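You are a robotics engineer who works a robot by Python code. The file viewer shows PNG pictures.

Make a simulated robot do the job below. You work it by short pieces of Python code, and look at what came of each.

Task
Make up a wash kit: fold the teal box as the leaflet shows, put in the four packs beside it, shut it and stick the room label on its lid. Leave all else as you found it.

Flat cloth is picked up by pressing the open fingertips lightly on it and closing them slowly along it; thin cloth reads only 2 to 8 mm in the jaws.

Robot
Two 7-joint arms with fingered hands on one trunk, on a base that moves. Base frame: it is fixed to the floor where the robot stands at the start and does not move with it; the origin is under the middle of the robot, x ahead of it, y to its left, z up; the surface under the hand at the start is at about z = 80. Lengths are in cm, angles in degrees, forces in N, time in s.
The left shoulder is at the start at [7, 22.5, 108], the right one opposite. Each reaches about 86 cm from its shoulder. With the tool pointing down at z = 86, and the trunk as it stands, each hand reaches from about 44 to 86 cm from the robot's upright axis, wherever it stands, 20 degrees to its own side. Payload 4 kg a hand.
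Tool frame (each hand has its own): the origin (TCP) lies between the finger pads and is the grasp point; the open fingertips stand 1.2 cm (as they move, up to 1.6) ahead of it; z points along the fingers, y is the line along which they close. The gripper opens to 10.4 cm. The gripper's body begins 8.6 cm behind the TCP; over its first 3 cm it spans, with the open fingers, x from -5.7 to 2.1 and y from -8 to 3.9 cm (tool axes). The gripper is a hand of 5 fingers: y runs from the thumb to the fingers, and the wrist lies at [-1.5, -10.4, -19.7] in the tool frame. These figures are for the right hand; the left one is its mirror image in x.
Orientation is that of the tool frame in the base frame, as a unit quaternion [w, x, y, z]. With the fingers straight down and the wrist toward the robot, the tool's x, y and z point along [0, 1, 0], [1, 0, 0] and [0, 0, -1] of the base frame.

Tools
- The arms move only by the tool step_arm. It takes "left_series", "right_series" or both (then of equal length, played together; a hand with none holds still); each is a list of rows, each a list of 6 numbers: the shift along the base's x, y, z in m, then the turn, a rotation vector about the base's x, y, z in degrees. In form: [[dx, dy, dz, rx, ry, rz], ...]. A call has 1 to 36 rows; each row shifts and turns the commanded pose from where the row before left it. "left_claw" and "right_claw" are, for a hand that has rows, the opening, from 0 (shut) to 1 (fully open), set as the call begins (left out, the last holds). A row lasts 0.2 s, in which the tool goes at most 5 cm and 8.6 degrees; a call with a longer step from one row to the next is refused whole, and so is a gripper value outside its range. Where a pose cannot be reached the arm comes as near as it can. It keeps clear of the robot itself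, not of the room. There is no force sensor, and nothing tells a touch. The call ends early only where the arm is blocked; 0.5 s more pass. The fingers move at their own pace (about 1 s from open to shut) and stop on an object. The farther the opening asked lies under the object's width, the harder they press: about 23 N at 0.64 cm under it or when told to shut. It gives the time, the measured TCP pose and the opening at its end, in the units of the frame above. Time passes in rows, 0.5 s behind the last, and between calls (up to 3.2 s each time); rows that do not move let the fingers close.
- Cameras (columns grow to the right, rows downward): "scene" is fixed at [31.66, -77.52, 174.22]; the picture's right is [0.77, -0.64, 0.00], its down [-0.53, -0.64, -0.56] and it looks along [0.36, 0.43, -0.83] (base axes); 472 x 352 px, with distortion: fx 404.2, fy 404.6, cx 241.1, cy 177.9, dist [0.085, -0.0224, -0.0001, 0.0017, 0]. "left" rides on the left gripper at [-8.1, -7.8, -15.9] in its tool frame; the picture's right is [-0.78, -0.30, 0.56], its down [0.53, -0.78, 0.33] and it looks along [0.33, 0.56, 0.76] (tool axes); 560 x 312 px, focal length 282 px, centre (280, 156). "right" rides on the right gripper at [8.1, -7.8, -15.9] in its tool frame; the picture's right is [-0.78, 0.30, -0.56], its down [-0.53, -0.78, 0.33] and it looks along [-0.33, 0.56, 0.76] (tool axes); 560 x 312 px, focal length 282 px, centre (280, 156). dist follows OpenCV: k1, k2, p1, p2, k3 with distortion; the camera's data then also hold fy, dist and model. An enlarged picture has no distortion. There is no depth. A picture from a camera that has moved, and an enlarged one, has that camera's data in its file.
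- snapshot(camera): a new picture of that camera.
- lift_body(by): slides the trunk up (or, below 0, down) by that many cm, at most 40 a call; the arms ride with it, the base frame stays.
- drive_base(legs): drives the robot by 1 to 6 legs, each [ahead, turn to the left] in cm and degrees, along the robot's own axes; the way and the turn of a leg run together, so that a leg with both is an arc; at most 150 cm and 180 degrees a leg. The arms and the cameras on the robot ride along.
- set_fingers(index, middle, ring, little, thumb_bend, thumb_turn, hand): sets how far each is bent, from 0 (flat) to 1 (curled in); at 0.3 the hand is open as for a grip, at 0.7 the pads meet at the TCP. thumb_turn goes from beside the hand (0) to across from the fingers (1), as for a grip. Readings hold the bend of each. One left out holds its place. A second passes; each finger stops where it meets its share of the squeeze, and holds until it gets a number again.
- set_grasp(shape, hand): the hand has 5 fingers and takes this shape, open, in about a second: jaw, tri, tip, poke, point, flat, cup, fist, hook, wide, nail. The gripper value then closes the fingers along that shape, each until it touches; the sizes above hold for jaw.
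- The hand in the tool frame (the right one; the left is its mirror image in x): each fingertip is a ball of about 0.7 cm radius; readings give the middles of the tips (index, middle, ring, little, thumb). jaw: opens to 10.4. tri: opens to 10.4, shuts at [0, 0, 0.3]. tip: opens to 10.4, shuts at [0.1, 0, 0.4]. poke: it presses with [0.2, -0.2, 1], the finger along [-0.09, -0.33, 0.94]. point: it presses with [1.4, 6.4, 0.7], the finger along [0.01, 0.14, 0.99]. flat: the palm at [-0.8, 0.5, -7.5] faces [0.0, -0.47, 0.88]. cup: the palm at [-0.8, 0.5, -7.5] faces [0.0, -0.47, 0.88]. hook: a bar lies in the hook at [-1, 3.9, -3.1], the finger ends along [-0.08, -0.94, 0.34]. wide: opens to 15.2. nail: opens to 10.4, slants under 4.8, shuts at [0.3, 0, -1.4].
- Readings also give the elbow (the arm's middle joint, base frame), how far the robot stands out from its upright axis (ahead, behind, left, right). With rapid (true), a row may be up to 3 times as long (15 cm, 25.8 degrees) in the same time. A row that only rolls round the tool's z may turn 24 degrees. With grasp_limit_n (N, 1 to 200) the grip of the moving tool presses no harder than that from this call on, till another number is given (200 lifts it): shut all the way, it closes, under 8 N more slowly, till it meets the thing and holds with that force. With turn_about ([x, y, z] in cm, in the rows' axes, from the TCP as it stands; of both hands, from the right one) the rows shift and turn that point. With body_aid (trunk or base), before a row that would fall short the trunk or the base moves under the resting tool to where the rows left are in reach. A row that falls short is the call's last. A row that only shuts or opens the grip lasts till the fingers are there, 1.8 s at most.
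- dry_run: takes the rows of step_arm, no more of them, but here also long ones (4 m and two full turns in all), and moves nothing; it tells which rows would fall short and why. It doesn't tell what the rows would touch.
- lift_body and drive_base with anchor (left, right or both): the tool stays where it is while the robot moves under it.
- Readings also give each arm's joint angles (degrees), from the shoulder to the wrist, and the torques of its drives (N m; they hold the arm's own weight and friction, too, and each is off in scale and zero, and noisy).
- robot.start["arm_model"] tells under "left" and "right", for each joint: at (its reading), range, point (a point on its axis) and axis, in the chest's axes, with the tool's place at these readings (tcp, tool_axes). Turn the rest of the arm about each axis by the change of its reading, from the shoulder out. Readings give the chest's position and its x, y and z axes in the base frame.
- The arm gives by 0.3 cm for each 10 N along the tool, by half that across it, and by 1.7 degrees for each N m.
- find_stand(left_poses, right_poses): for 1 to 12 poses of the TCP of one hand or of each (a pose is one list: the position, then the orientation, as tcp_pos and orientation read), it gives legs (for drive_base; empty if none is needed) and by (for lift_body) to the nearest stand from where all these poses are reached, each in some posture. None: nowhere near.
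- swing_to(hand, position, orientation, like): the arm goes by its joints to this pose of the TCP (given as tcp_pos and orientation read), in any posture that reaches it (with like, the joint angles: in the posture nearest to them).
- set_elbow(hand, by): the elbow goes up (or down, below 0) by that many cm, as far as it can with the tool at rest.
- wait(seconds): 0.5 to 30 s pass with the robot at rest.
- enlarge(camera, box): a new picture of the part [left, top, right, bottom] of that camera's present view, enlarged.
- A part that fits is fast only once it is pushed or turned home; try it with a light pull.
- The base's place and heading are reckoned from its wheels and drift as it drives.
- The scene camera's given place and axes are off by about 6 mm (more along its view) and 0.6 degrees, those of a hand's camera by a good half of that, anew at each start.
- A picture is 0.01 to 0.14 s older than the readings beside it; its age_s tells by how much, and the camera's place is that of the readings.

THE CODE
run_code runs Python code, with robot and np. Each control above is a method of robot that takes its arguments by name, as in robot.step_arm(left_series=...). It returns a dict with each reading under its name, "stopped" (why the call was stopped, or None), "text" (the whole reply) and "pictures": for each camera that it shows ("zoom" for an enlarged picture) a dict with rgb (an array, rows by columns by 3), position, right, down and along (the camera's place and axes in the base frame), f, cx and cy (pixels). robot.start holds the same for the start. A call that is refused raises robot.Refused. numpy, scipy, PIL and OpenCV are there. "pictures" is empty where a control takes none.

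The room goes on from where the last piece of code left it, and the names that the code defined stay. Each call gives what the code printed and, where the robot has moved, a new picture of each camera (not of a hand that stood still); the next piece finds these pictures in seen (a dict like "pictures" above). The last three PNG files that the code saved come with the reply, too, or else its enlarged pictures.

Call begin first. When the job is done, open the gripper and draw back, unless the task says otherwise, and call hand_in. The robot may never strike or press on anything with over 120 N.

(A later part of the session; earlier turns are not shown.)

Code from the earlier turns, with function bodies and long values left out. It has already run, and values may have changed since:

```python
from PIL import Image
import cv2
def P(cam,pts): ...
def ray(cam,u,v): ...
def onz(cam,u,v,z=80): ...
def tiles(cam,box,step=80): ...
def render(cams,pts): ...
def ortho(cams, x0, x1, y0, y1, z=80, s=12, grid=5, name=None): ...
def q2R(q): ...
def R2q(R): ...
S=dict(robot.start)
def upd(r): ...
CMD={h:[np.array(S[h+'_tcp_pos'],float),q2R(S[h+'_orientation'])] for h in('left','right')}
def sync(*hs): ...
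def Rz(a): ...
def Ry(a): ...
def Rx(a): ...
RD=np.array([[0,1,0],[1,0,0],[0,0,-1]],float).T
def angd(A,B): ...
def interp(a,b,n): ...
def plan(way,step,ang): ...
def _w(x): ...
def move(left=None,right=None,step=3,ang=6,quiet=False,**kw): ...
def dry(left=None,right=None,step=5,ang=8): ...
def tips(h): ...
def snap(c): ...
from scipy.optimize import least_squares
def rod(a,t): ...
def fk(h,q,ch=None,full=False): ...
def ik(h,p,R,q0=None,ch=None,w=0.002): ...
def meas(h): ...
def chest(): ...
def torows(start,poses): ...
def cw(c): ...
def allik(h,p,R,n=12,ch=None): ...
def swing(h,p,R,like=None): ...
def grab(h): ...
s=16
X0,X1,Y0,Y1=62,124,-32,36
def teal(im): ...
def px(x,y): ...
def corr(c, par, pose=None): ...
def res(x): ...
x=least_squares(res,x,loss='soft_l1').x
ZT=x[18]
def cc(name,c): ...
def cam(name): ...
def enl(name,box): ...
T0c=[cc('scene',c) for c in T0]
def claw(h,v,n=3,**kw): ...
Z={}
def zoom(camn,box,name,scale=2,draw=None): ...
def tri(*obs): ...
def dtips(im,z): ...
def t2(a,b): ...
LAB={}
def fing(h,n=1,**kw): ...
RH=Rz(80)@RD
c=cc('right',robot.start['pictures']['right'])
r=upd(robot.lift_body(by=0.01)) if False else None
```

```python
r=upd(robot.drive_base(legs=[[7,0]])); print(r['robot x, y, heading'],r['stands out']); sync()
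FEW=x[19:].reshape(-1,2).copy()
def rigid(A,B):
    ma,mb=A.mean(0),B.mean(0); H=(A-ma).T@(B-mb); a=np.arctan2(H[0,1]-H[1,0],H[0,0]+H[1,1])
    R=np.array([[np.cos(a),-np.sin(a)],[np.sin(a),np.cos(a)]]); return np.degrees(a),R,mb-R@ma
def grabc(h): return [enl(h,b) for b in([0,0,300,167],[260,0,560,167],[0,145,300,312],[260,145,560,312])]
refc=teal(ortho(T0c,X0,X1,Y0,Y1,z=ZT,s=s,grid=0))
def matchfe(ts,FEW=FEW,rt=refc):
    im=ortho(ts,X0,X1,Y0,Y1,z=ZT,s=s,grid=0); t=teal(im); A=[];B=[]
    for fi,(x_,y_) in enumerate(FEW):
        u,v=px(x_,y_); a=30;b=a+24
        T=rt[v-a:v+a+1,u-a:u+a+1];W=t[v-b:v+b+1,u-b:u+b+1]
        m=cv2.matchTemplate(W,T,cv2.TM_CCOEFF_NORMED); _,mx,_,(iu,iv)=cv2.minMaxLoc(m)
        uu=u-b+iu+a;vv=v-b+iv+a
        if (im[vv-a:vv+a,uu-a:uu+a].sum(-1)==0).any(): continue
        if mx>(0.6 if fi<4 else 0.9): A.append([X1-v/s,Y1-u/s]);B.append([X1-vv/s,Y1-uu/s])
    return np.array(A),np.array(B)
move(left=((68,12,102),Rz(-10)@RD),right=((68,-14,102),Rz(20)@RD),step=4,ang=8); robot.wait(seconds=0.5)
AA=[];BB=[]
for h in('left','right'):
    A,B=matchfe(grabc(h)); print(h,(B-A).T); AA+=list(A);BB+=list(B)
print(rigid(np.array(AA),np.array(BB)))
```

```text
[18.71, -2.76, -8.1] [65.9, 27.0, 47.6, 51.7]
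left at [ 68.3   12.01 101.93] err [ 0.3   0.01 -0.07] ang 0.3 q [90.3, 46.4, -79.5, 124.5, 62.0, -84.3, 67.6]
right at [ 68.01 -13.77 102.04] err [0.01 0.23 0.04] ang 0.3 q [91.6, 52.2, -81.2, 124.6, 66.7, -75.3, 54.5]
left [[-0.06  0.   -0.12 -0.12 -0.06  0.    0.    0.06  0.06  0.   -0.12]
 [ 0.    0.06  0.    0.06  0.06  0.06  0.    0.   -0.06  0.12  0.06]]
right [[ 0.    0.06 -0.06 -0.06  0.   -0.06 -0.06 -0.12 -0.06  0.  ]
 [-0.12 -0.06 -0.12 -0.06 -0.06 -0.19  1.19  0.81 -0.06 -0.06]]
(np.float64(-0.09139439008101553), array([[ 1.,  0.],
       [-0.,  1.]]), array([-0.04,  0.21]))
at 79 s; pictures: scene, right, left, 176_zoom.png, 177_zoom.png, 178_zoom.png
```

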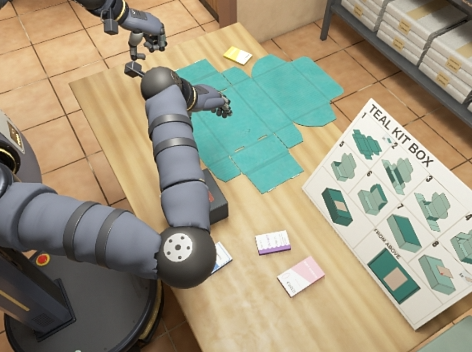

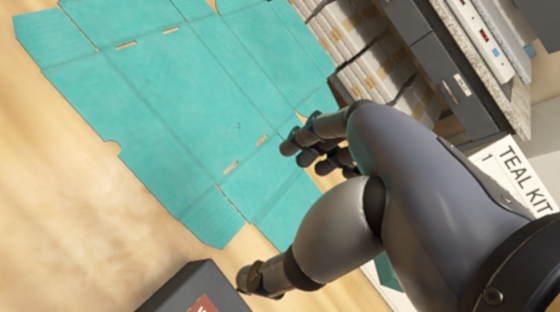

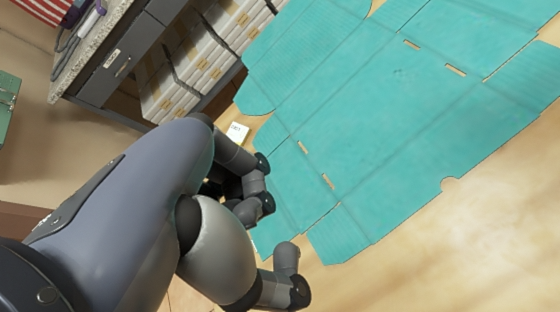

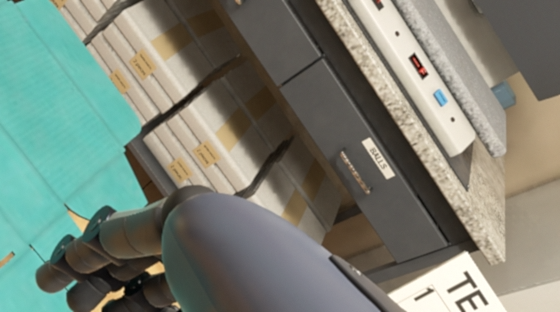

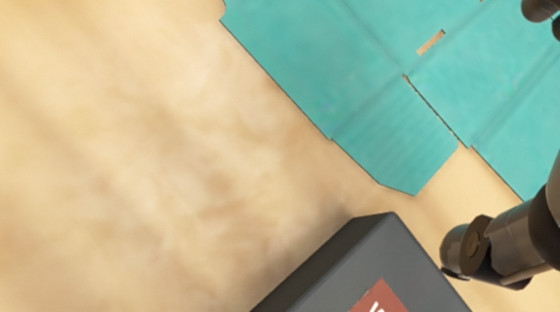

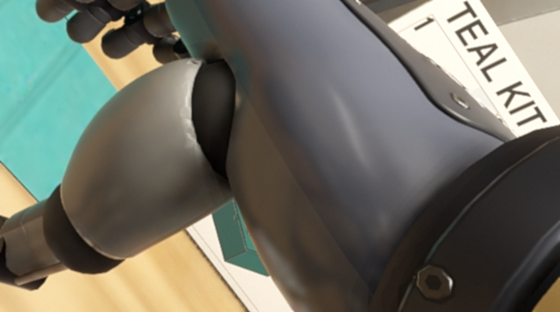

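```python
RH=Rz(75)@RD
move(right=[((80,-9,92),RH),((82.5,-9,82.5),RH)],left=((69.5,7,83),RD),step=4,ang=8)
def wrench(h):
    p,R,J,AX=fk(h,S[h+'_joint angles'],None,True)
    Jv=np.array([np.cross(AX[i],(p-J[i])/100) for i in range(7)])
    return Jv,np.array(S[h+'_joint torques'])
def force(h,t0):
    Jv,t=wrench(h); w=np.array([.3,.3,.5,.5,2,2,2])
    return -np.linalg.lstsq(Jv*w[:,None],(t-t0)*w,rcond=None)[0]
def probe(h,p,R,d,n,idx=(0,1,4)):
    move(**{h:(p,R)},quiet=True,step=1); t0=wrench(h)[1]
    for i in range(n+1):
        if i: move(**{h:(np.array(p)+np.array(d)*i,R)},quiet=True)
        print('cmd',CMD[h][0],'err',meas(h)[0]-CMD[h][0],'tips',tips(h)[list(idx)].ravel() if len(idx)==1 else tips(h)[list(idx),2],'F',np.round(force(h,t0),1))
probe('right',(82.5,-9,81.4),RH,(0,0,-0.2),6)
```

```text
left at [69.31  6.96 82.83] err [-0.19 -0.04 -0.17] ang 0.4 q [70.3, 33.1, -93.3, 113.9, 32.1, -80.8, 87.6]
right at [82.39 -8.87 82.32] err [-0.11  0.13 -0.18] ang 0.2 q [71.0, 26.1, -80.5, 61.5, 102.6, -56.1, -50.4]
cmd [82.5 -9.  81.4] err [-0.09 -0.05  0.03] tips [81.05 81.05 81.14] F [-0. -0. -0.]
cmd [82.5 -9.  81.2] err [-0.06 -0.    0.19] tips [81.04 81.04 81.07] F [-0.2 -0.3  3.1]
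cmd [82.5 -9.  81. ] err [0.04 0.1  0.46] tips [81.13 81.15 81.06] F [0.1 0.4 6. ]
cmd [82.5 -9.  80.8] err [0.04 0.06 0.65] tips [81.12 81.14 81.05] F [-0.1 -0.6  8.3]
cmd [82.5 -9.  80.6] err [0.04 0.05 0.85] tips [81.12 81.15 81.05] F [-0.7 -1.3 12.6]
cmd [82.5 -9.  80.4] err [0.06 0.06 1.05] tips [81.11 81.14 81.06] F [-0.7 -1.5 14.8]
cmd [82.5 -9.  80.2] err [0.06 0.09 1.24] tips [81.11 81.15 81.04] F [-1.5 -1.7 17.8]
at 85 s; pictures: scene, right, left
```

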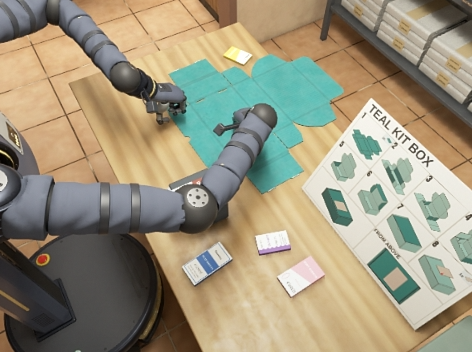

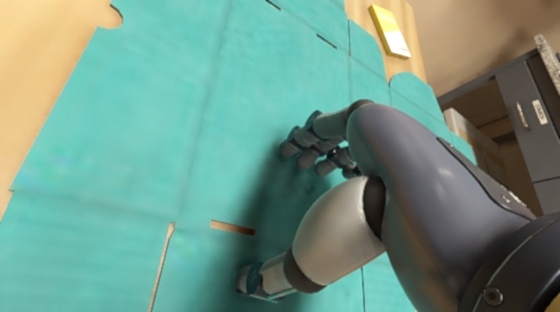

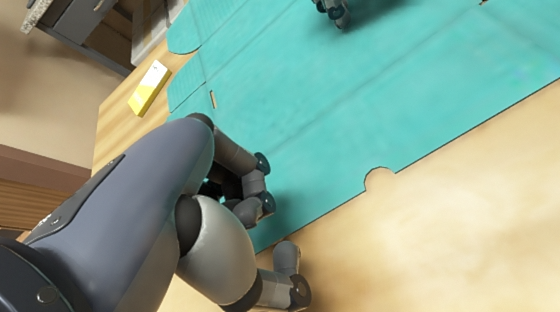

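```python
move(right=((82.5,-9,80.6),RH),quiet=True)
probe('left',(70,7,80.4),RD,(0,0,-0.2),6,idx=(4,))
def zat(camn,p,size,name,scale=2,draw=None):
    c=cam(camn); u,v=P(c,p)[0]; w=size*c['f']/np.linalg.norm(np.array(p)-c['position']); h=w*(0.746 if camn=='scene' else 0.557)
    return zoom(camn,[u-w/2,v-h/2,u+w/2,v+h/2],name,scale,draw)
zat('left',tips('left')[4],8,'a.png',scale=1.5);
```

```text
cmd [70.   7.  80.4] err [ 0.05  0.1  -0.2 ] tips [67.07  7.03 81.7 ] F [-0. -0. -0.]
cmd [70.   7.  80.2] err [-0.01  0.17 -0.21] tips [67.01  7.1  81.49] F [ 0.4 -0.2 -0.5]
cmd [70.  7. 80.] err [-0.07  0.06 -0.17] tips [66.94  6.99 81.33] F [0.  0.3 0.1]
cmd [70.   7.  79.8] err [ 0.14  0.03 -0.23] tips [67.16  6.96 81.07] F [ 0.3 -0.1 -0.8]
cmd [70.   7.  79.6] err [ 0.06  0.1  -0.18] tips [67.08  7.03 80.92] F [-0.1  0.4  0.4]
cmd [70.   7.  79.4] err [ 0.05  0.19 -0.03] tips [67.07  7.12 80.87] F [ 0.5 -0.4 -0.8]
cmd [70.   7.  79.2] err [-0.06  0.01  0.13] tips [66.96  6.94 80.83] F [0.1 0.4 1.8]
at 91 s; pictures: scene, left, a.png
```

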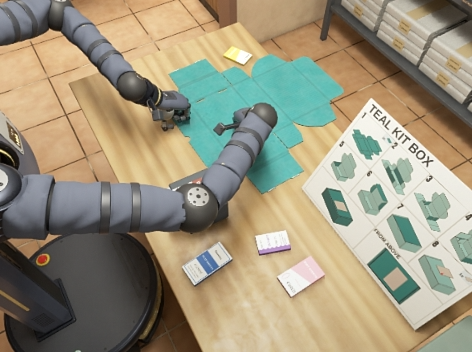

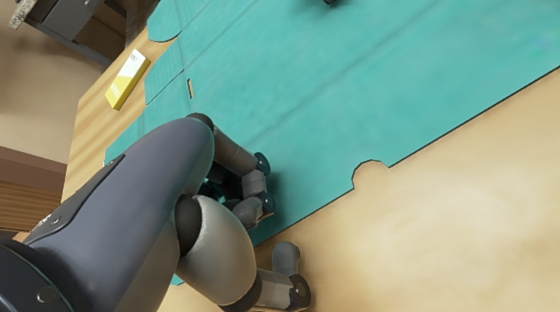

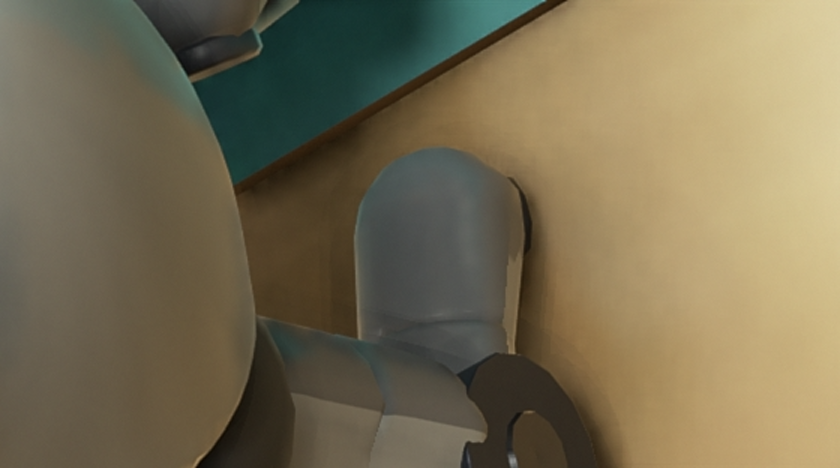

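```python
probe('left',(70.5,7,79.2),RD,(0.25,0,0),7,idx=(4,))
zat('left',tips('left')[4],8,'a.png',scale=1.5);
zat('right',tips('left')[4],12,'b.png',scale=1.5);
```

```text
cmd [70.5  7.  79.2] err [ 0.06  0.1  -0.08] tips [67.58  7.03 80.63] F [-0. -0. -0.]
cmd [70.75  7.   79.2 ] err [-0.05 -0.07  0.04] tips [67.72  6.86 80.75] F [-0.9 -0.   1.7]
cmd [71.   7.  79.2] err [ 0.04 -0.17  0.16] tips [68.06  6.76 80.87] F [-1.  -0.2  2.1]
cmd [71.25  7.   79.2 ] err [-0.11 -0.02  0.04] tips [68.16  6.91 80.75] F [-0.4 -0.5  0.1]
cmd [71.5  7.  79.2] err [-0.14 -0.    0.14] tips [68.25  6.9  80.91] F [-2.9 -0.2 -0.5]
cmd [71.75  7.   79.2 ] err [-0.21 -0.02  0.19] tips [68.43  6.88 80.96] F [-4.1  0.1  0.6]
cmd [72.   7.  79.2] err [-0.25  0.    0.16] tips [68.64  6.9  80.93] F [-4.9  1.   2.4]
cmd [72.25  7.   79.2 ] err [-0.22 -0.01  0.09] tips [68.93  6.86 80.7 ] F [-6.2  1.2  3.3]
at 96 s; pictures: scene, left, a.png, b.png
```

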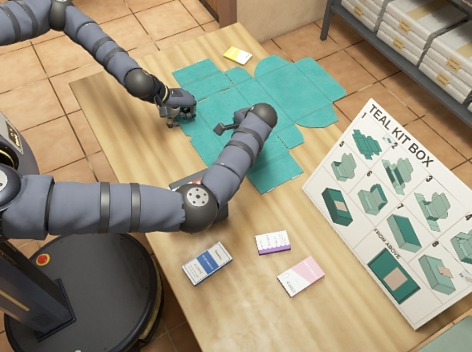

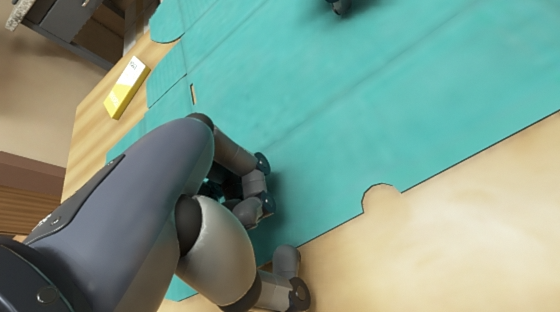

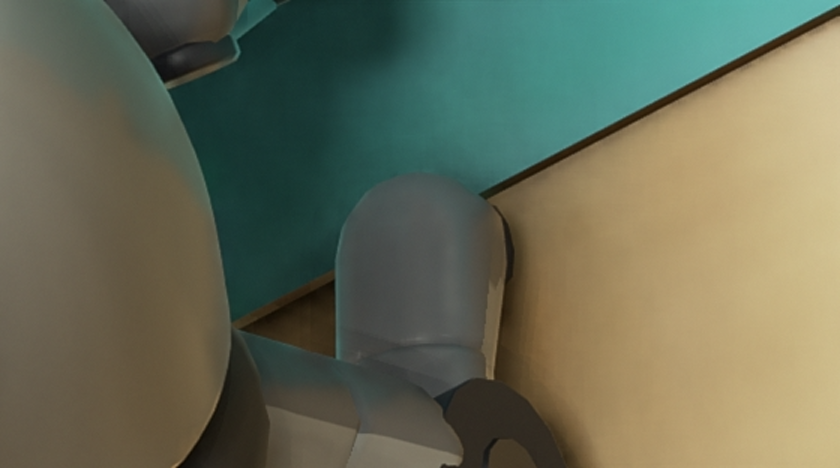

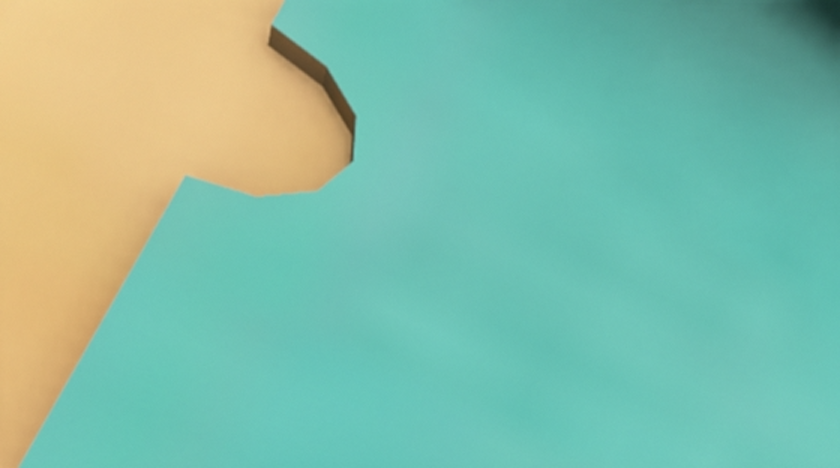

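```python
probe('left',(72.2,7,79.5),RD,(0.04,0,0.5),3,idx=(4,))
zat('left',tips('left')[4],16,'a.png',scale=1.5);
zat('scene',(70,5,81),30,'b.png',scale=1.5);
```

```text
cmd [72.2  7.  79.5] err [ 0.   -0.03  0.02] tips [69.1   6.84 80.93] F [-0. -0. -0.]
cmd [72.24  7.   80.  ] err [-0.01  0.04 -0.15] tips [69.13  6.91 81.25] F [ 1.2 -0.7 -2. ]
cmd [72.28  7.   80.5 ] err [-0.01 -0.   -0.24] tips [69.17  6.87 81.67] F [ 2.2 -1.3 -2.4]
cmd [72.32  7.   81.  ] err [ 0.16  0.17 -0.06] tips [69.46  7.05 82.49] F [ 6.  -1.8 -2.5]
at 98 s; pictures: scene, left, a.png, b.png
```

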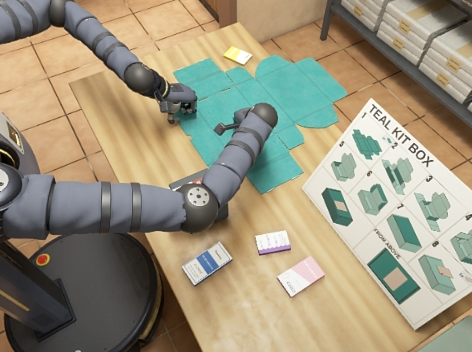

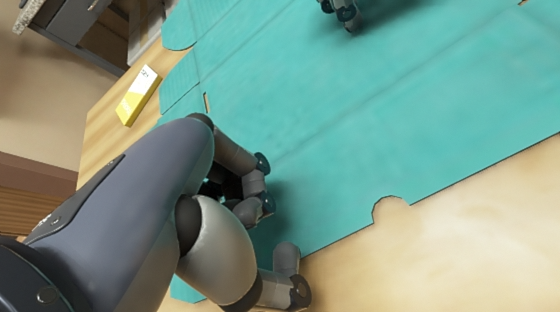

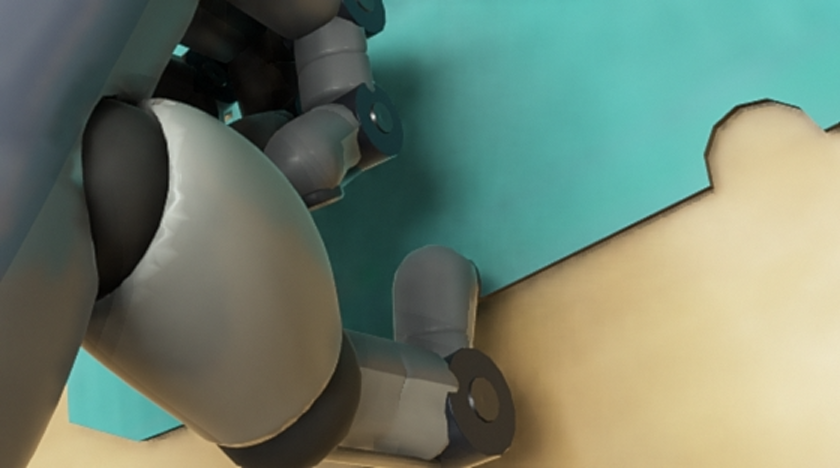

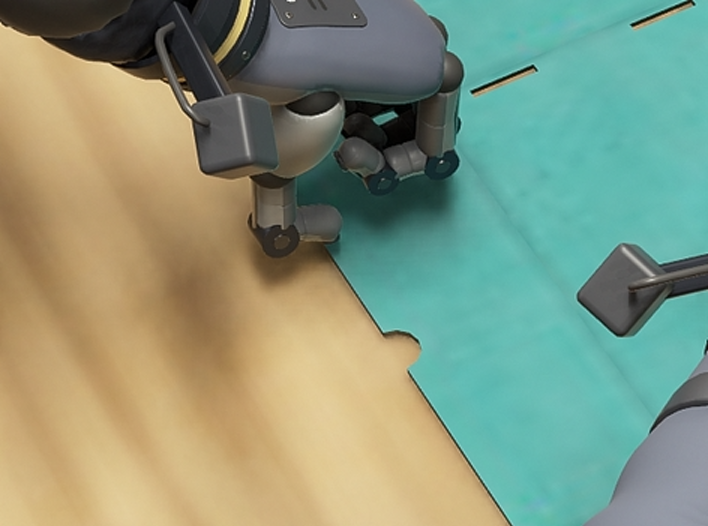

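```python
def T4(R=np.eye(3),t=(0,0,0)):
    M=np.eye(4);M[:3,:3]=R;M[:3,3]=t;return M
# every panel frame: origin on hinge, +x outward, y along hinge, z = inner face normal
PAN={'base':(None,(0,0),0,[(-7.65,-12.08),(7.65,-12.08),(7.65,12.08),(-7.65,12.08)]),
 'F':('base',(-7.65,0),180,[(0,-11.85),(7.52,-11.85),(7.52,-1.05),(6.8,-0.75),(6.45,0),(6.8,0.75),(7.52,1.05),(7.52,11.85),(0,11.85)]),
 'B':('base',(7.65,0),0,[(0,-11.85),(7.6,-11.85),(7.6,11.85),(0,11.85)]),
 'lid':('B',(7.6,0),0,[(0,-11.05),(14.95,-11.05),(14.95,11.05),(0,11.05)]),
 'tuck':('lid',(14.95,0),0,[(0,-10.55),(5,-10.55),(6.4,-10),(6.95,-8.6),(6.95,8.6),(6.4,10),(5,10.55),(0,10.55)])}
ear=[(0,0.25),(6.8,0.25),(7.22,0.65),(7.22,5.72),(4.7,7.0),(0,7.35)]
lf=[(0,0.2),(1.2,0.45),(2.6,1.2),(3.7,2.2),(5.1,4.1),(6.55,6.6),(6.55,11.95),(0,14.2)]
for n,sg in(('L',1),('R',-1)):
    PAN['S'+n]=('base',(0,12.08*sg),90*sg,[(0,-7.8),(7.6,-7.8),(7.6,7.8),(0,7.8)])
    PAN['P'+n]=('S'+n,(7.6,0),0,[(0,-7.4),(0.65,-7.4),(0.65,7.4),(0,7.4)])
    PAN['I'+n]=('P'+n,(0.65,0),0,[(0,-7.4),(7.32,-7.1),(7.32,7.1),(0,7.4)])
    PAN['eF'+n]=('F',(0,-11.8*sg),-90*sg,[(a,b*sg) for a,b in ear])
    PAN['eB'+n]=('B',(0,11.8*sg),90*sg,[(a,-b*sg) for a,b in ear])
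    PAN['f'+n]=('lid',(0,11.05*sg),90*sg,[(a,-b*sg) for a,b in lf])
BX=dict(x=84.0,y=0.68,z=79.98,yaw=0.4,pitch=0.,roll=0.,**{k:0. for k in PAN if k!='base'})
def frames(b=None):
    b=b or BX
    F={'base':T4(Rz(b['yaw'])@Ry(b['pitch'])@Rx(b['roll']),(b['x'],b['y'],b['z']))}
    for k,(par,o,a,poly) in PAN.items():
        if par: F[k]=F[par]@T4(Rz(a)@Ry(-b[k]),(o[0],o[1],0))
    return F
def pp(k,a,b_,c=0,b=None): return (frames(b)[k]@np.array([a,b_,c,1.]))[:3]
SLOTS=[[(sx*4.05+dx,sy*11.45+dy) for dx,dy in((-1.6,-.2),(1.6,-.2),(1.6,.2),(-1.6,.2))] for sx in(1,-1) for sy in(1,-1)]
def polys(b=None):
    F=frames(b); return {k:np.array([(F[k]@np.array([a,c,0,1.]))[:3] for a,c in PAN[k][3]]) for k in PAN}
def dbox(im,z,b=None):
    F=frames(b); L=list(polys(b).values())+[np.array([(F['base']@np.array([a,c,0,1.]))[:3] for a,c in sl]) for sl in SLOTS]
    for p in L:
        for i in range(len(p)):
            seg=np.linspace(p[i],p[(i+1)%len(p)],max(2,int(np.linalg.norm(p[i]-p[(i+1)%len(p)])/0.35)))
            seg=seg[(seg-z['position'])@z['along']>3]
            if len(seg):
                for u,v in P(z,seg):
                    if 0<=u<im.shape[1] and 0<=v<im.shape[0]: cv2.circle(im,(int(round(u)),int(round(v))),1,(255,0,0),-1)
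def samples(panels=None,ds=0.4):
    out=[]
    for k in panels or PAN:
        poly=np.array(PAN[k][3],float); n=len(poly)
        eds=[(poly[i],poly[(i+1)%n]) for i in range(n)] if k!='base' else [(np.array(sl[i]),np.array(sl[(i+1)%4])) for sl in SLOTS for i in(0,2)]
        for a,c in eds:
            if k!='base' and a[0]==0 and c[0]==0: continue
            if k in('F','B','lid') and abs(a[1])>11 and a[1]==c[1] and abs(BX.get({'F':'eFL','B':'eBL','lid':'fL'}[k],0))<40: continue
            nxt={'B':'lid','lid':'tuck','SL':'PL','SR':'PR','PL':'IL','PR':'IR'}.get(k)
            if nxt and a[0]==c[0] and a[0]>0 and abs(BX[nxt])<40: continue
            L=np.linalg.norm(c-a); m=int(L/ds)
            for j in range(m): out.append((k,np.r_[a+(c-a)*(j+.5)/m,0,1],np.r_[(c-a)/L,0,0]))
    return out
def visible(b,pts,keys,c):
    F=frames(b); vis=np.ones(len(pts),bool)
    for k in PAN:
        Mi=np.linalg.inv(F[k]); o=Mi[:3,:3]@c['position']+Mi[:3,3]; q=pts@Mi[:3,:3].T+Mi[:3,3]
        with np.errstate(all='ignore'): t=o[2]/(o[2]-q[:,2])
        hit=o+(q-o)*t[:,None]; dist=(1-t)*np.linalg.norm(q-o,axis=1)
        poly=np.array(PAN[k][3],np.float32)
        for i in np.where((t>0)&(dist>0.4)&vis)[0]:
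            if keys[i]!=k and cv2.pointPolygonTest(poly,(float(hit[i,0]),float(hit[i,1])),False)>0: vis[i]=False
    return vis
def fit(cams,free,panels=None,rng=(1.0,0.5,0.25,0.15),prior=None,verbose=True):
    sm=samples(panels); keys=[s_[0] for s_ in sm]; A=np.array([s_[1] for s_ in sm]); D=np.array([s_[2] for s_ in sm]); ka=np.array(keys)
    def world(b,A):
        F=frames(b); o=np.zeros((len(A),3))
        for k in set(keys): m=ka==k; o[m]=(A[m]@F[k].T)[:,:3]
        return o
    ims=[cv2.GaussianBlur(c['rgb'].astype(np.float32),(0,0),1.0) for c in cams]
    v0=np.array([BX[k] for k in free],float)
    for r_ in rng:
        W=world(BX,A); Dw=world(BX,D); obs=[]
        for c,im in zip(cams,ims):
            dep=(W-c['position'])@c['along']; ok=dep>4; uv=P(c,W); h,w,_=im.shape
            ok&=(uv[:,0]>3)&(uv[:,0]<w-4)&(uv[:,1]>3)&(uv[:,1]<h-4)
            idx=np.where(ok)[0]
            if not len(idx): continue
            idx=idx[visible(BX,W[idx],ka[idx],c)]
            if not len(idx): continue
            t=P(c,W[idx]+0.1*Dw[idx])-uv[idx]; t/=np.linalg.norm(t,axis=1)[:,None]+1e-9; nrm=np.c_[-t[:,1],t[:,0]]
            ppc=c['f']/dep[idx]; offs=np.linspace(-1,1,41)[None,:]*np.maximum(r_*ppc,2)[:,None]
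            def smp(o,sh=0):
                q=uv[idx][:,None,:]+o[...,None]*nrm[:,None,:]+sh*t[:,None,:]
                return cv2.remap(im,q[...,0].astype(np.float32),q[...,1].astype(np.float32),cv2.INTER_LINEAR,borderMode=cv2.BORDER_REPLICATE)
            a=sum(smp(offs+1.5,sh) for sh in(-3,0,3))/3; b_=sum(smp(offs-1.5,sh) for sh in(-3,0,3))/3
            tl=lambda f:(f[...,1]+f[...,2]-2*f[...,0])/(f.sum(-1)+30)
            g=np.abs(tl(a)-tl(b_))*200+np.abs(a[...,1]-b_[...,1])*0.3
            g=g*(np.maximum(tl(a),tl(b_))>0.15)*(1-0.4*np.linspace(-1,1,41)**2)
            j=g.argmax(1); k=(g.max(1)>10)&(j>0)&(j<40); ar=np.arange(len(idx))
            obs.append((c,idx[k],(uv[idx]+offs[ar,j][:,None]*nrm)[k],nrm[k],ppc[k]))
        def f(v):
            b=dict(BX); b.update(zip(free,v)); Wn=world(b,A)
            return np.concatenate([((P(c,Wn[i])-tg)*nr).sum(1)/pc for c,i,tg,nr,pc in obs if len(i)]+[(v-v0)*0.01])
        so=least_squares(f,[BX[k] for k in free],loss='cauchy',f_scale=max(0.06,r_/4),max_nfev=15)
        BX.update(zip(free,map(float,so.x)))
    if verbose: print('fit',{k:round(BX[k],2) for k in free},'n',len(so.fun),'inl %.2f'%np.mean(np.abs(so.fun)<0.08))
def views(p,size=45,hands=('left','right')):
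    out=[]
    c=cam('scene'); u,v=P(c,p)[0]; w=size*c['f']/np.linalg.norm(np.array(p)-c['position'])
    out.append(zoom('scene',[u-w/2,v-w*.373,u+w/2,v+w*.373],'s.png',2))
    for h in hands: out.append(zoom(h,[0,0,420,312] if h=='right' else [140,0,560,312],h[0]+'.png',1.6))
    return out
def show(vs,names='abc',b=None):
    for z,n in zip(vs,names):
        im=z['rgb'].copy(); dbox(im,z,b); Image.fromarray(im).save(n+'.png'); Z[n]=z
vs=views((80,2,80),70)
fit(vs,['x','y','yaw'],['base','SL','SR','IL','IR','lid','fL','fR','eBL','eBR'],rng=(1.5,1,.5,.25,.15))
fit(vs,['F','eFL','eFR'],['F','eFL','eFR'])
show(vs)
```

```text
fit {'x': 84.58, 'y': 0.47, 'yaw': -1.45} n 681 inl 0.89
fit {'F': 1.4, 'eFL': -1.05, 'eFR': 2.65} n 147 inl 0.96
at 98 s; pictures: a.png, b.png, c.png
```

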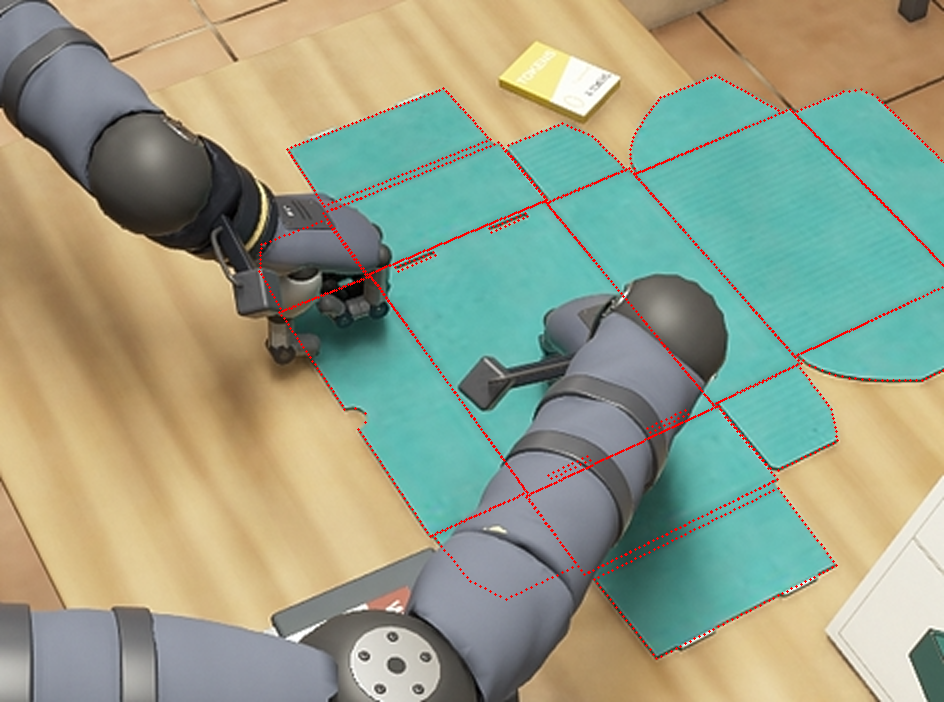

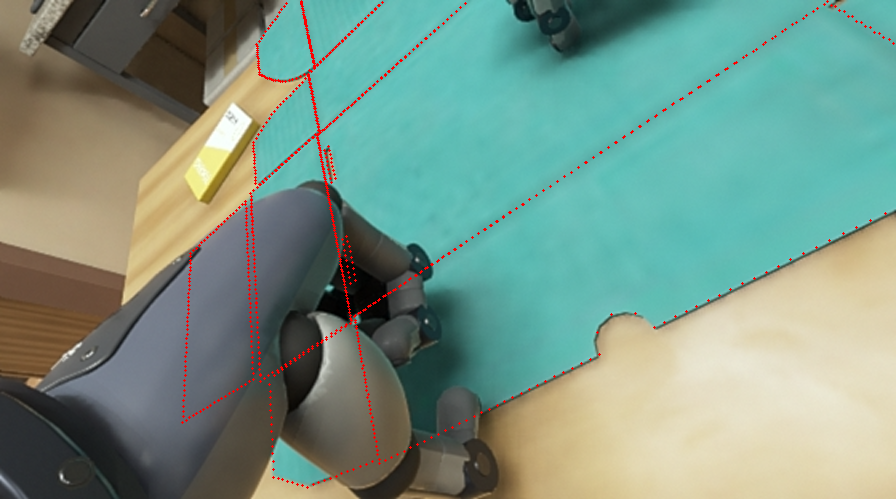

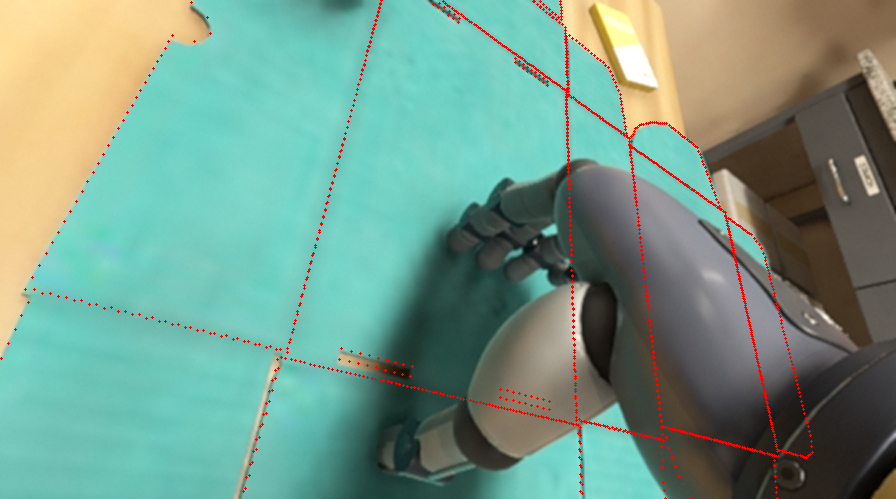

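```python
def at(p,R,tp): return (np.array(p,float)-R@np.array(tp,float),R)
def bw(**k): b=dict(BX); b.update(k); return b
NL=np.array([-0.1,-2.4,-0.47])
move(right=((82.5,-9,80.0),RH),quiet=True)
e=pp('F',7.52,-3.5,b=bw(F=0)); print(e)
R0=Rz(BX['yaw'])@RD
move(left=[at(e+[-1.2,0,1.5],R0,NL),at([e[0]-1.0,e[1],79.65],R0,NL)],step=1)
t0=wrench('left')[1]
def st(h,pose,t0,idx=4,**k):
    move(**{h:pose},quiet=True,**k); F=force(h,t0)
    print('err',meas(h)[0]-CMD[h][0],'tip',tips(h)[idx],'F',np.round(F,1)); return F
for dx in np.arange(-0.6,1.0,0.15):
    F=st('left',at([e[0]+dx,e[1],79.65],R0,NL),t0)
    if F[0]<-6: break
print(dx)
for a,tl in[(3,0),(6,8),(10,16),(15,25),(20,30)]:
    p=pp('F',7.52-dx,-3.5,-0.25,b=bw(F=a))
    st('left',at(p,Rz(BX['yaw'])@Ry(-tl)@RD,NL),t0,step=0.5,ang=4)
zat('left',tips('left')[4],16,'a.png',scale=1.5);
zat('scene',(70,5,81),30,'b.png',scale=1.5);
```

```text
[69.5   4.36 79.98]
left at [70.96  4.47 79.19] err [0.05 0.07 0.01] ang 0.2 q [67.8, 27.5, -95.5, 104.9, 29.2, -75.7, 87.0]
err [-0.02  0.04  0.1 ] tip [68.27  4.39 80.82] F [ 1.1  0.3 -1.8]
err [-0.13  0.11  0.2 ] tip [68.3   4.47 80.92] F [ 0.5  0.4 -1.2]
err [0.05 0.12 0.21] tip [68.64  4.48 80.93] F [ 0.4  0.1 -0.2]
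err [-0.09  0.12  0.21] tip [68.65  4.48 80.93] F [-0.2  0.3  0.8]
err [ 0.05 -0.03  0.05] tip [68.93  4.33 80.77] F [-1.1  0.8  1. ]
err [-0.02  0.16  0.11] tip [69.02  4.51 80.84] F [-1.8  0.4  1.2]
err [-0.18  0.23  0.18] tip [69.01  4.58 80.91] F [-3.5  0.9  1.1]
err [-0.28  0.23  0.2 ] tip [68.99  4.61 80.92] F [-4.9  0.8  2.3]
err [-0.14  0.02  0.17] tip [69.22  4.28 80.83] F [-7.1  1.8  2.1]
0.6000000000000002
err [-0.29  0.01 -0.07] tip [69.07  4.25 81.02] F [-3.6  0.4 -3.5]
err [-0.16  0.11 -0.02] tip [69.09  4.38 81.32] F [-5.3  1.4 -3.2]
err [-0.21  0.1  -0.22] tip [68.97  4.37 81.48] F [-4.3  1.2 -5. ]
err [ 0.08  0.26 -0.2 ] tip [69.25  4.51 81.76] F [-3.9  0.9 -5.2]
err [0.13 0.14 0.08] tip [69.59  4.42 82.83] F [ 5.  -1.  -4.8]
at 108 s; pictures: scene, left, a.png, b.png
```

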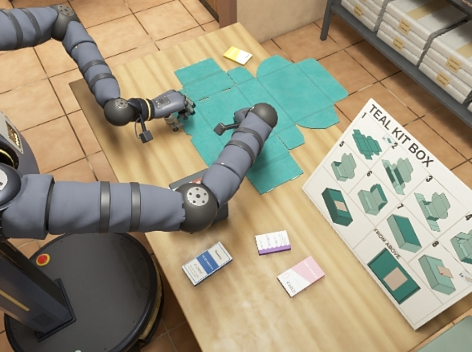

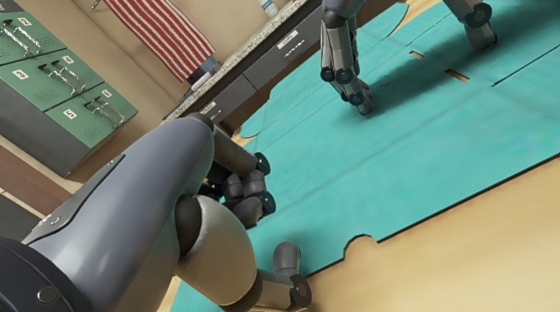

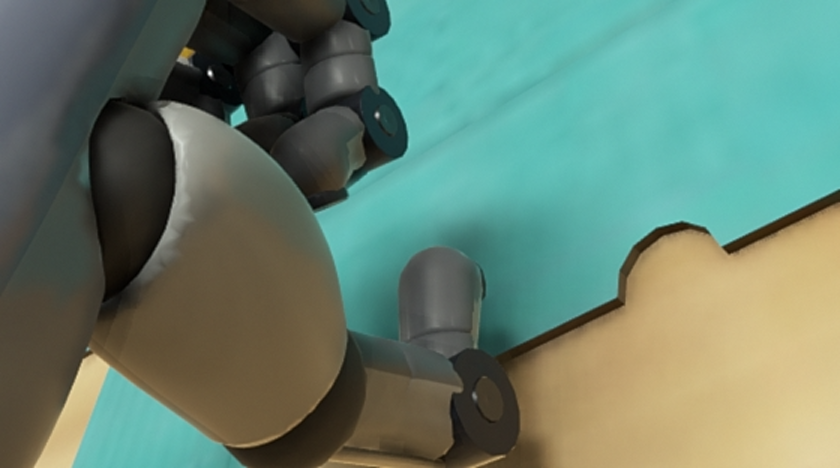

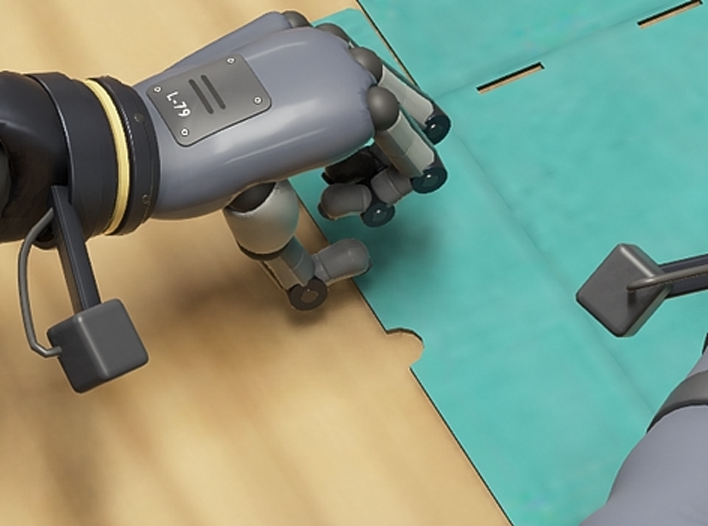

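```python
vs=views((80,2,80),70)
fit(vs,['x','y','yaw'],['base','SL','SR','IL','IR','lid','fL','fR','eBL','eBR'],rng=(1,.5,.25,.15))
fit(vs,['F','eFL','eFR'],['F','eFL','eFR'])
zat('scene',tips('left')[4],12,'a.png',scale=2,draw=dtips);
zat('left',tips('left')[4],5,'b.png',scale=1.5,draw=dtips);
print(S['left_fingertips'],S['left_bend'])
```

```text
fit {'x': 84.78, 'y': 0.46, 'yaw': -2.13} n 722 inl 0.74
fit {'F': -0.93, 'eFL': -0.57, 'eFR': -2.28} n 175 inl 0.80
[[-0.42, -1.13, -4.91], [0.78, -0.4, -4.71], [2.47, -0.67, -5.54], [3.66, -0.82, -6.21], [-0.18, -2.92, -1.51]] [0.95, 0.93, 0.95, 0.96, 0.4, 1.0]
at 108 s; pictures: r.png, a.png, b.png
```

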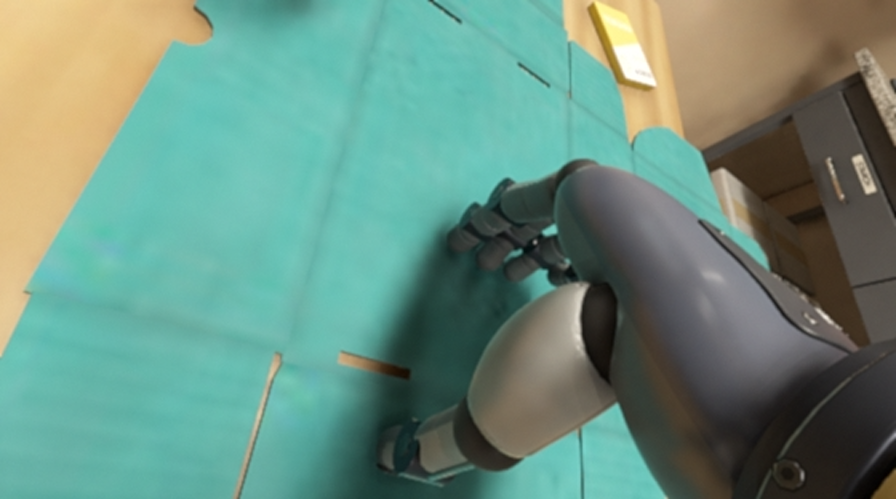

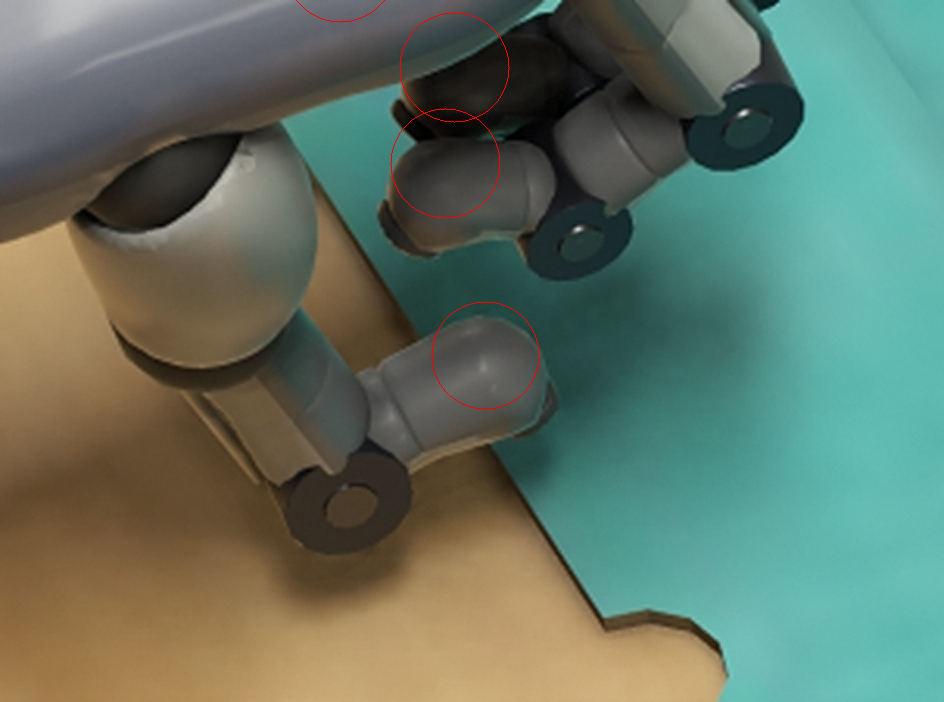

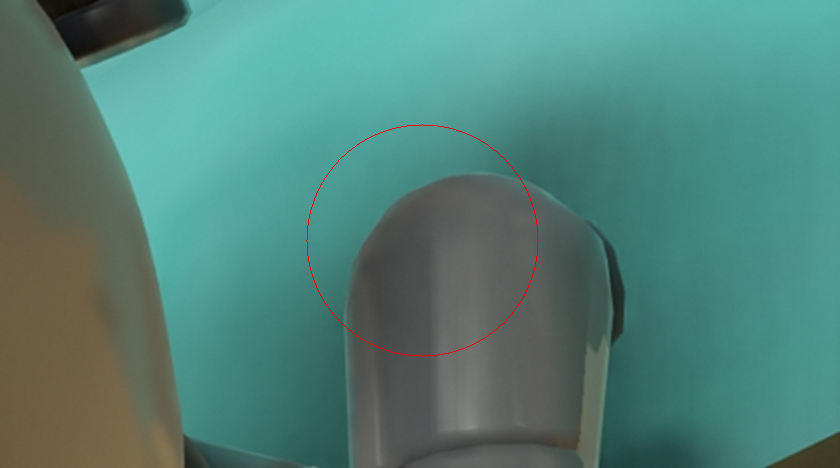

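```python
BX.update(F=0,eFL=0,eFR=0)
e=pp('F',7.52,-3.5); R0=Rz(BX['yaw'])@RD
move(left=[at(e+[-1.5,0,2.5],R0,NL),at([e[0]-0.8,e[1],79.6],R0,NL)],step=1)
t0=wrench('left')[1]
for dx in [-0.3,0.0,0.2,0.4]:
    F=st('left',at([e[0]+dx,e[1],79.6],R0,NL),t0)
w=[at(pp('F',7.52-0.45,-3.5,-0.1,b=bw(F=a)),Rz(BX['yaw'])@Ry(a*0.5)@RD,NL) for a in range(0,46,5)]
move(left=w,step=2,ang=8)
print(np.round(force('left',t0),1))
zat('scene',(72,3,83),35,'a.png',scale=1.5);
```

```text
left at [71.49  4.61 79.42] err [0.14 0.09 0.29] ang 0.3 q [68.2, 27.9, -95.4, 104.5, 29.6, -74.4, 86.0]
err [-0.06  0.05  0.09] tip [68.78  4.61 80.73] F [-0.9 -0.   0.4]
err [0.02 0.   0.24] tip [69.16  4.56 80.88] F [-0.3 -0.4 -2. ]
err [-0.12 -0.03  0.17] tip [69.19  4.38 80.77] F [-1.8 -0.9 -1.9]
err [-0.13  0.02  0.17] tip [69.32  4.47 80.83] F [-3.3 -0.8 -1.8]
left at [74.36  4.48 83.43] err [ 0.12  0.03 -0.13] ang 0.3 q [75.5, 21.6, -87.6, 83.9, 64.2, -78.4, 62.1]
[  1.9  -0.5 -10.3]
at 115 s; pictures: scene, left, a.png
```

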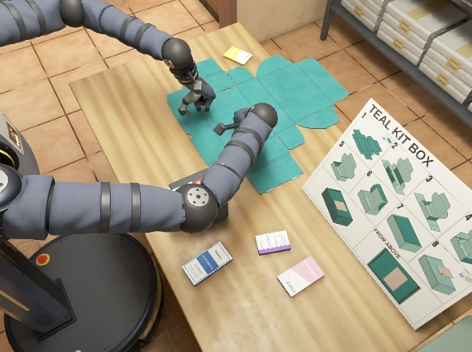

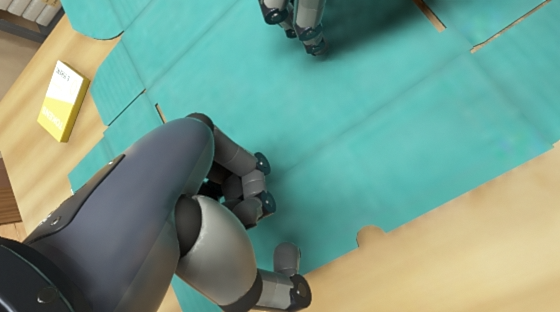

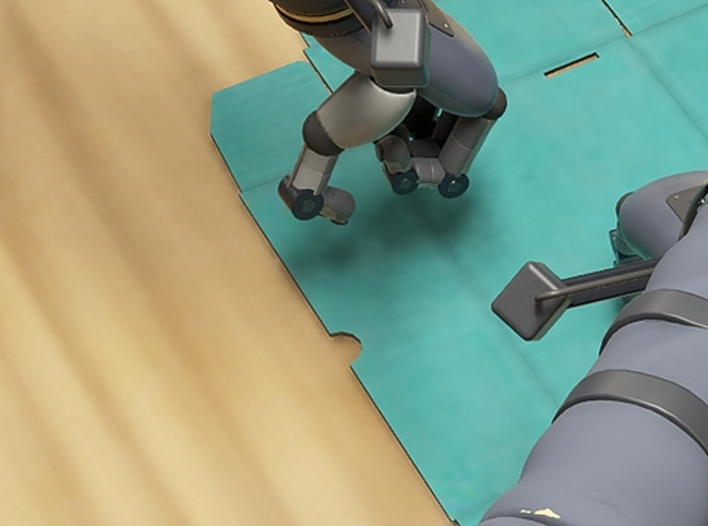

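```python
def dummy():
    pass
vs=views((80,2,80),70)
fit(vs,['x','y','yaw'],['base','SL','SR','IL','IR','lid','fL','fR','eBL','eBR'],rng=(1,.5,.25,.15))
e=pp('eFL',7.22,3.2); R0=Rz(BX['yaw']-90)@RD; print(e)
move(left=[at([70,15,87],Rz(-45)@RD,NL),at(e+[0,1.5,4],R0,NL),at([e[0],e[1]+1.0,79.6],R0,NL)],step=2,ang=8)
t0=wrench('left')[1]
for dx in [-0.5,-0.2,0.0,0.15,0.3,0.45,0.6]:
    F=st('left',at([e[0],e[1]-dx,79.6],R0,NL),t0)
    if F[1]>4: break
print(dx)
ims=[]
for a in [5,10,15,20,30]:
    st('left',at(pp('eFL',7.22-dx,3.2,-0.1,b=bw(eFL=a)),R0,NL),t0)
    z=zat('scene',e+[0,-2,1],16,'s.png',1); zl=zat('left',tips('left')[4],10,'l.png',1)
    ims.append(np.vstack([z['rgb'][:,:472],cv2.resize(zl['rgb'],(472,263))]))
Image.fromarray(np.hstack([cv2.resize(i,(354,460)) for i in ims])).save('a.png')
```

```text
fit {'x': 84.76, 'y': 0.48, 'yaw': -2.09} n 641 inl 0.82
[74.61 19.88 79.98]
left at [74.76 18.62 79.39] err [0.14 0.14 0.26] ang 0.4 q [66.9, 41.6, -82.7, 72.1, 112.6, -62.4, -74.0]
err [0.14 0.14 0.13] tip [74.71 21.05 80.77] F [ 0.7 -0.6 -2.2]
err [0.16 0.25 0.25] tip [74.71 20.97 80.89] F [ 0.3  0.7 -0.1]
err [0.15 0.06 0.12] tip [74.7  20.57 80.76] F [ 0.5  0.  -1.7]
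err [0.37 0.19 0.22] tip [74.92 20.55 80.86] F [ 0.8  0.3 -1.2]
err [0.27 0.27 0.18] tip [74.82 20.49 80.82] F [ 0.6  0.6 -1.8]
err [0.2  0.33 0.15] tip [74.81 20.36 80.72] F [ 1.3  2.3 -1.1]
err [0.28 0.32 0.22] tip [74.77 20.33 80.9 ] F [ 0.9  3.1 -1.4]
0.6
err [ 0.22  0.35 -0.17] tip [74.76 20.31 81.33] F [ 2.4  2.2 -6.1]
err [ 0.2   0.24 -0.11] tip [74.73 20.13 81.96] F [ 2.2  2.3 -5.9]
err [ 0.15  0.37 -0.14] tip [74.68 20.15 82.5 ] F [ 2.   2.2 -5.5]
err [ 0.21  0.36 -0.18] tip [74.74 19.97 83.01] F [ 2.   2.9 -5.4]
err [ 0.32  0.34 -0.24] tip [74.85 19.57 83.81] F [ 1.5  3.8 -4.3]
at 125 s; pictures: scene, left, s.png, l.png, a.png
```

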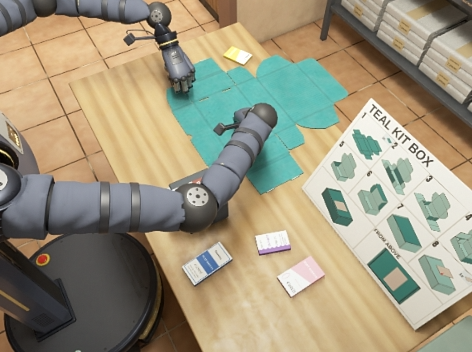

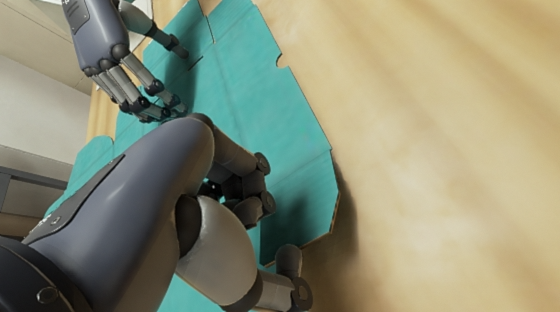

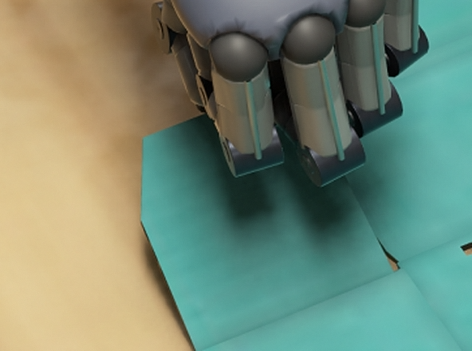

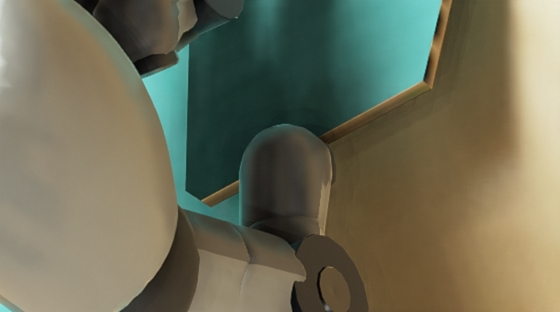

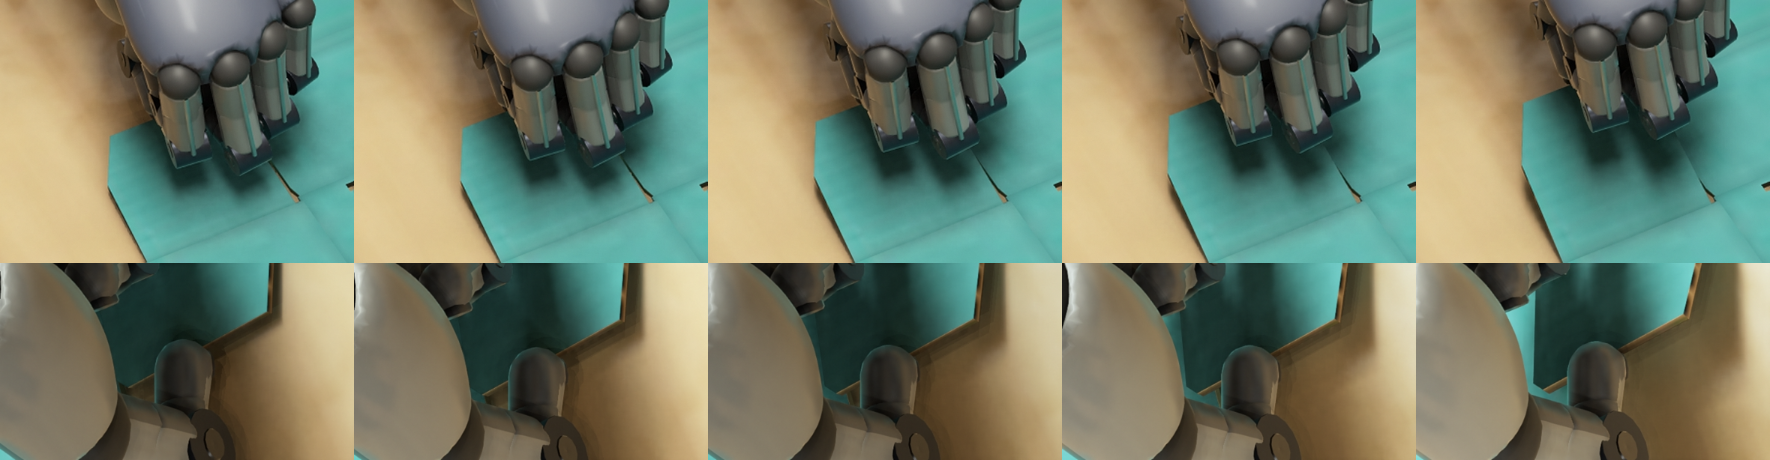

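```python
for a in [40,50,60]:
    st('left',at(pp('eFL',7.22-0.55,3.2,-0.1,b=bw(eFL=a)),R0,NL),t0,step=0.7)
BX['eFL']=55
vs=views((76,10,82),50); fit(vs,['eFL','F'],['eFL','F'],rng=(1.2,.6,.3,.15))
move(left=(CMD['left'][0]+[0,5,1.5],R0),step=1.5)
vs=views((76,10,82),50); show(vs)
```

```text
err [ 0.23  0.39 -0.06] tip [74.74 19.01 84.98] F [ 1.4  3.6 -3.7]
err [0.22 0.34 0.15] tip [74.62 18.07 86.18] F [ 1.6  3.7 -1.8]
err [0.13 0.41 0.07] tip [74.57 17.14 86.76] F [ 1.4  3.5 -0.6]
fit {'eFL': 53.44, 'F': 1.05} n 215 inl 0.59
left at [74.82 18.69 86.6 ] err [ 0.33  0.01 -0.14] ang 0.2 q [72.7, 44.8, -80.2, 78.1, 112.7, -68.0, -67.4]
at 129 s; pictures: scene, left, a.png, b.png, c.png
```

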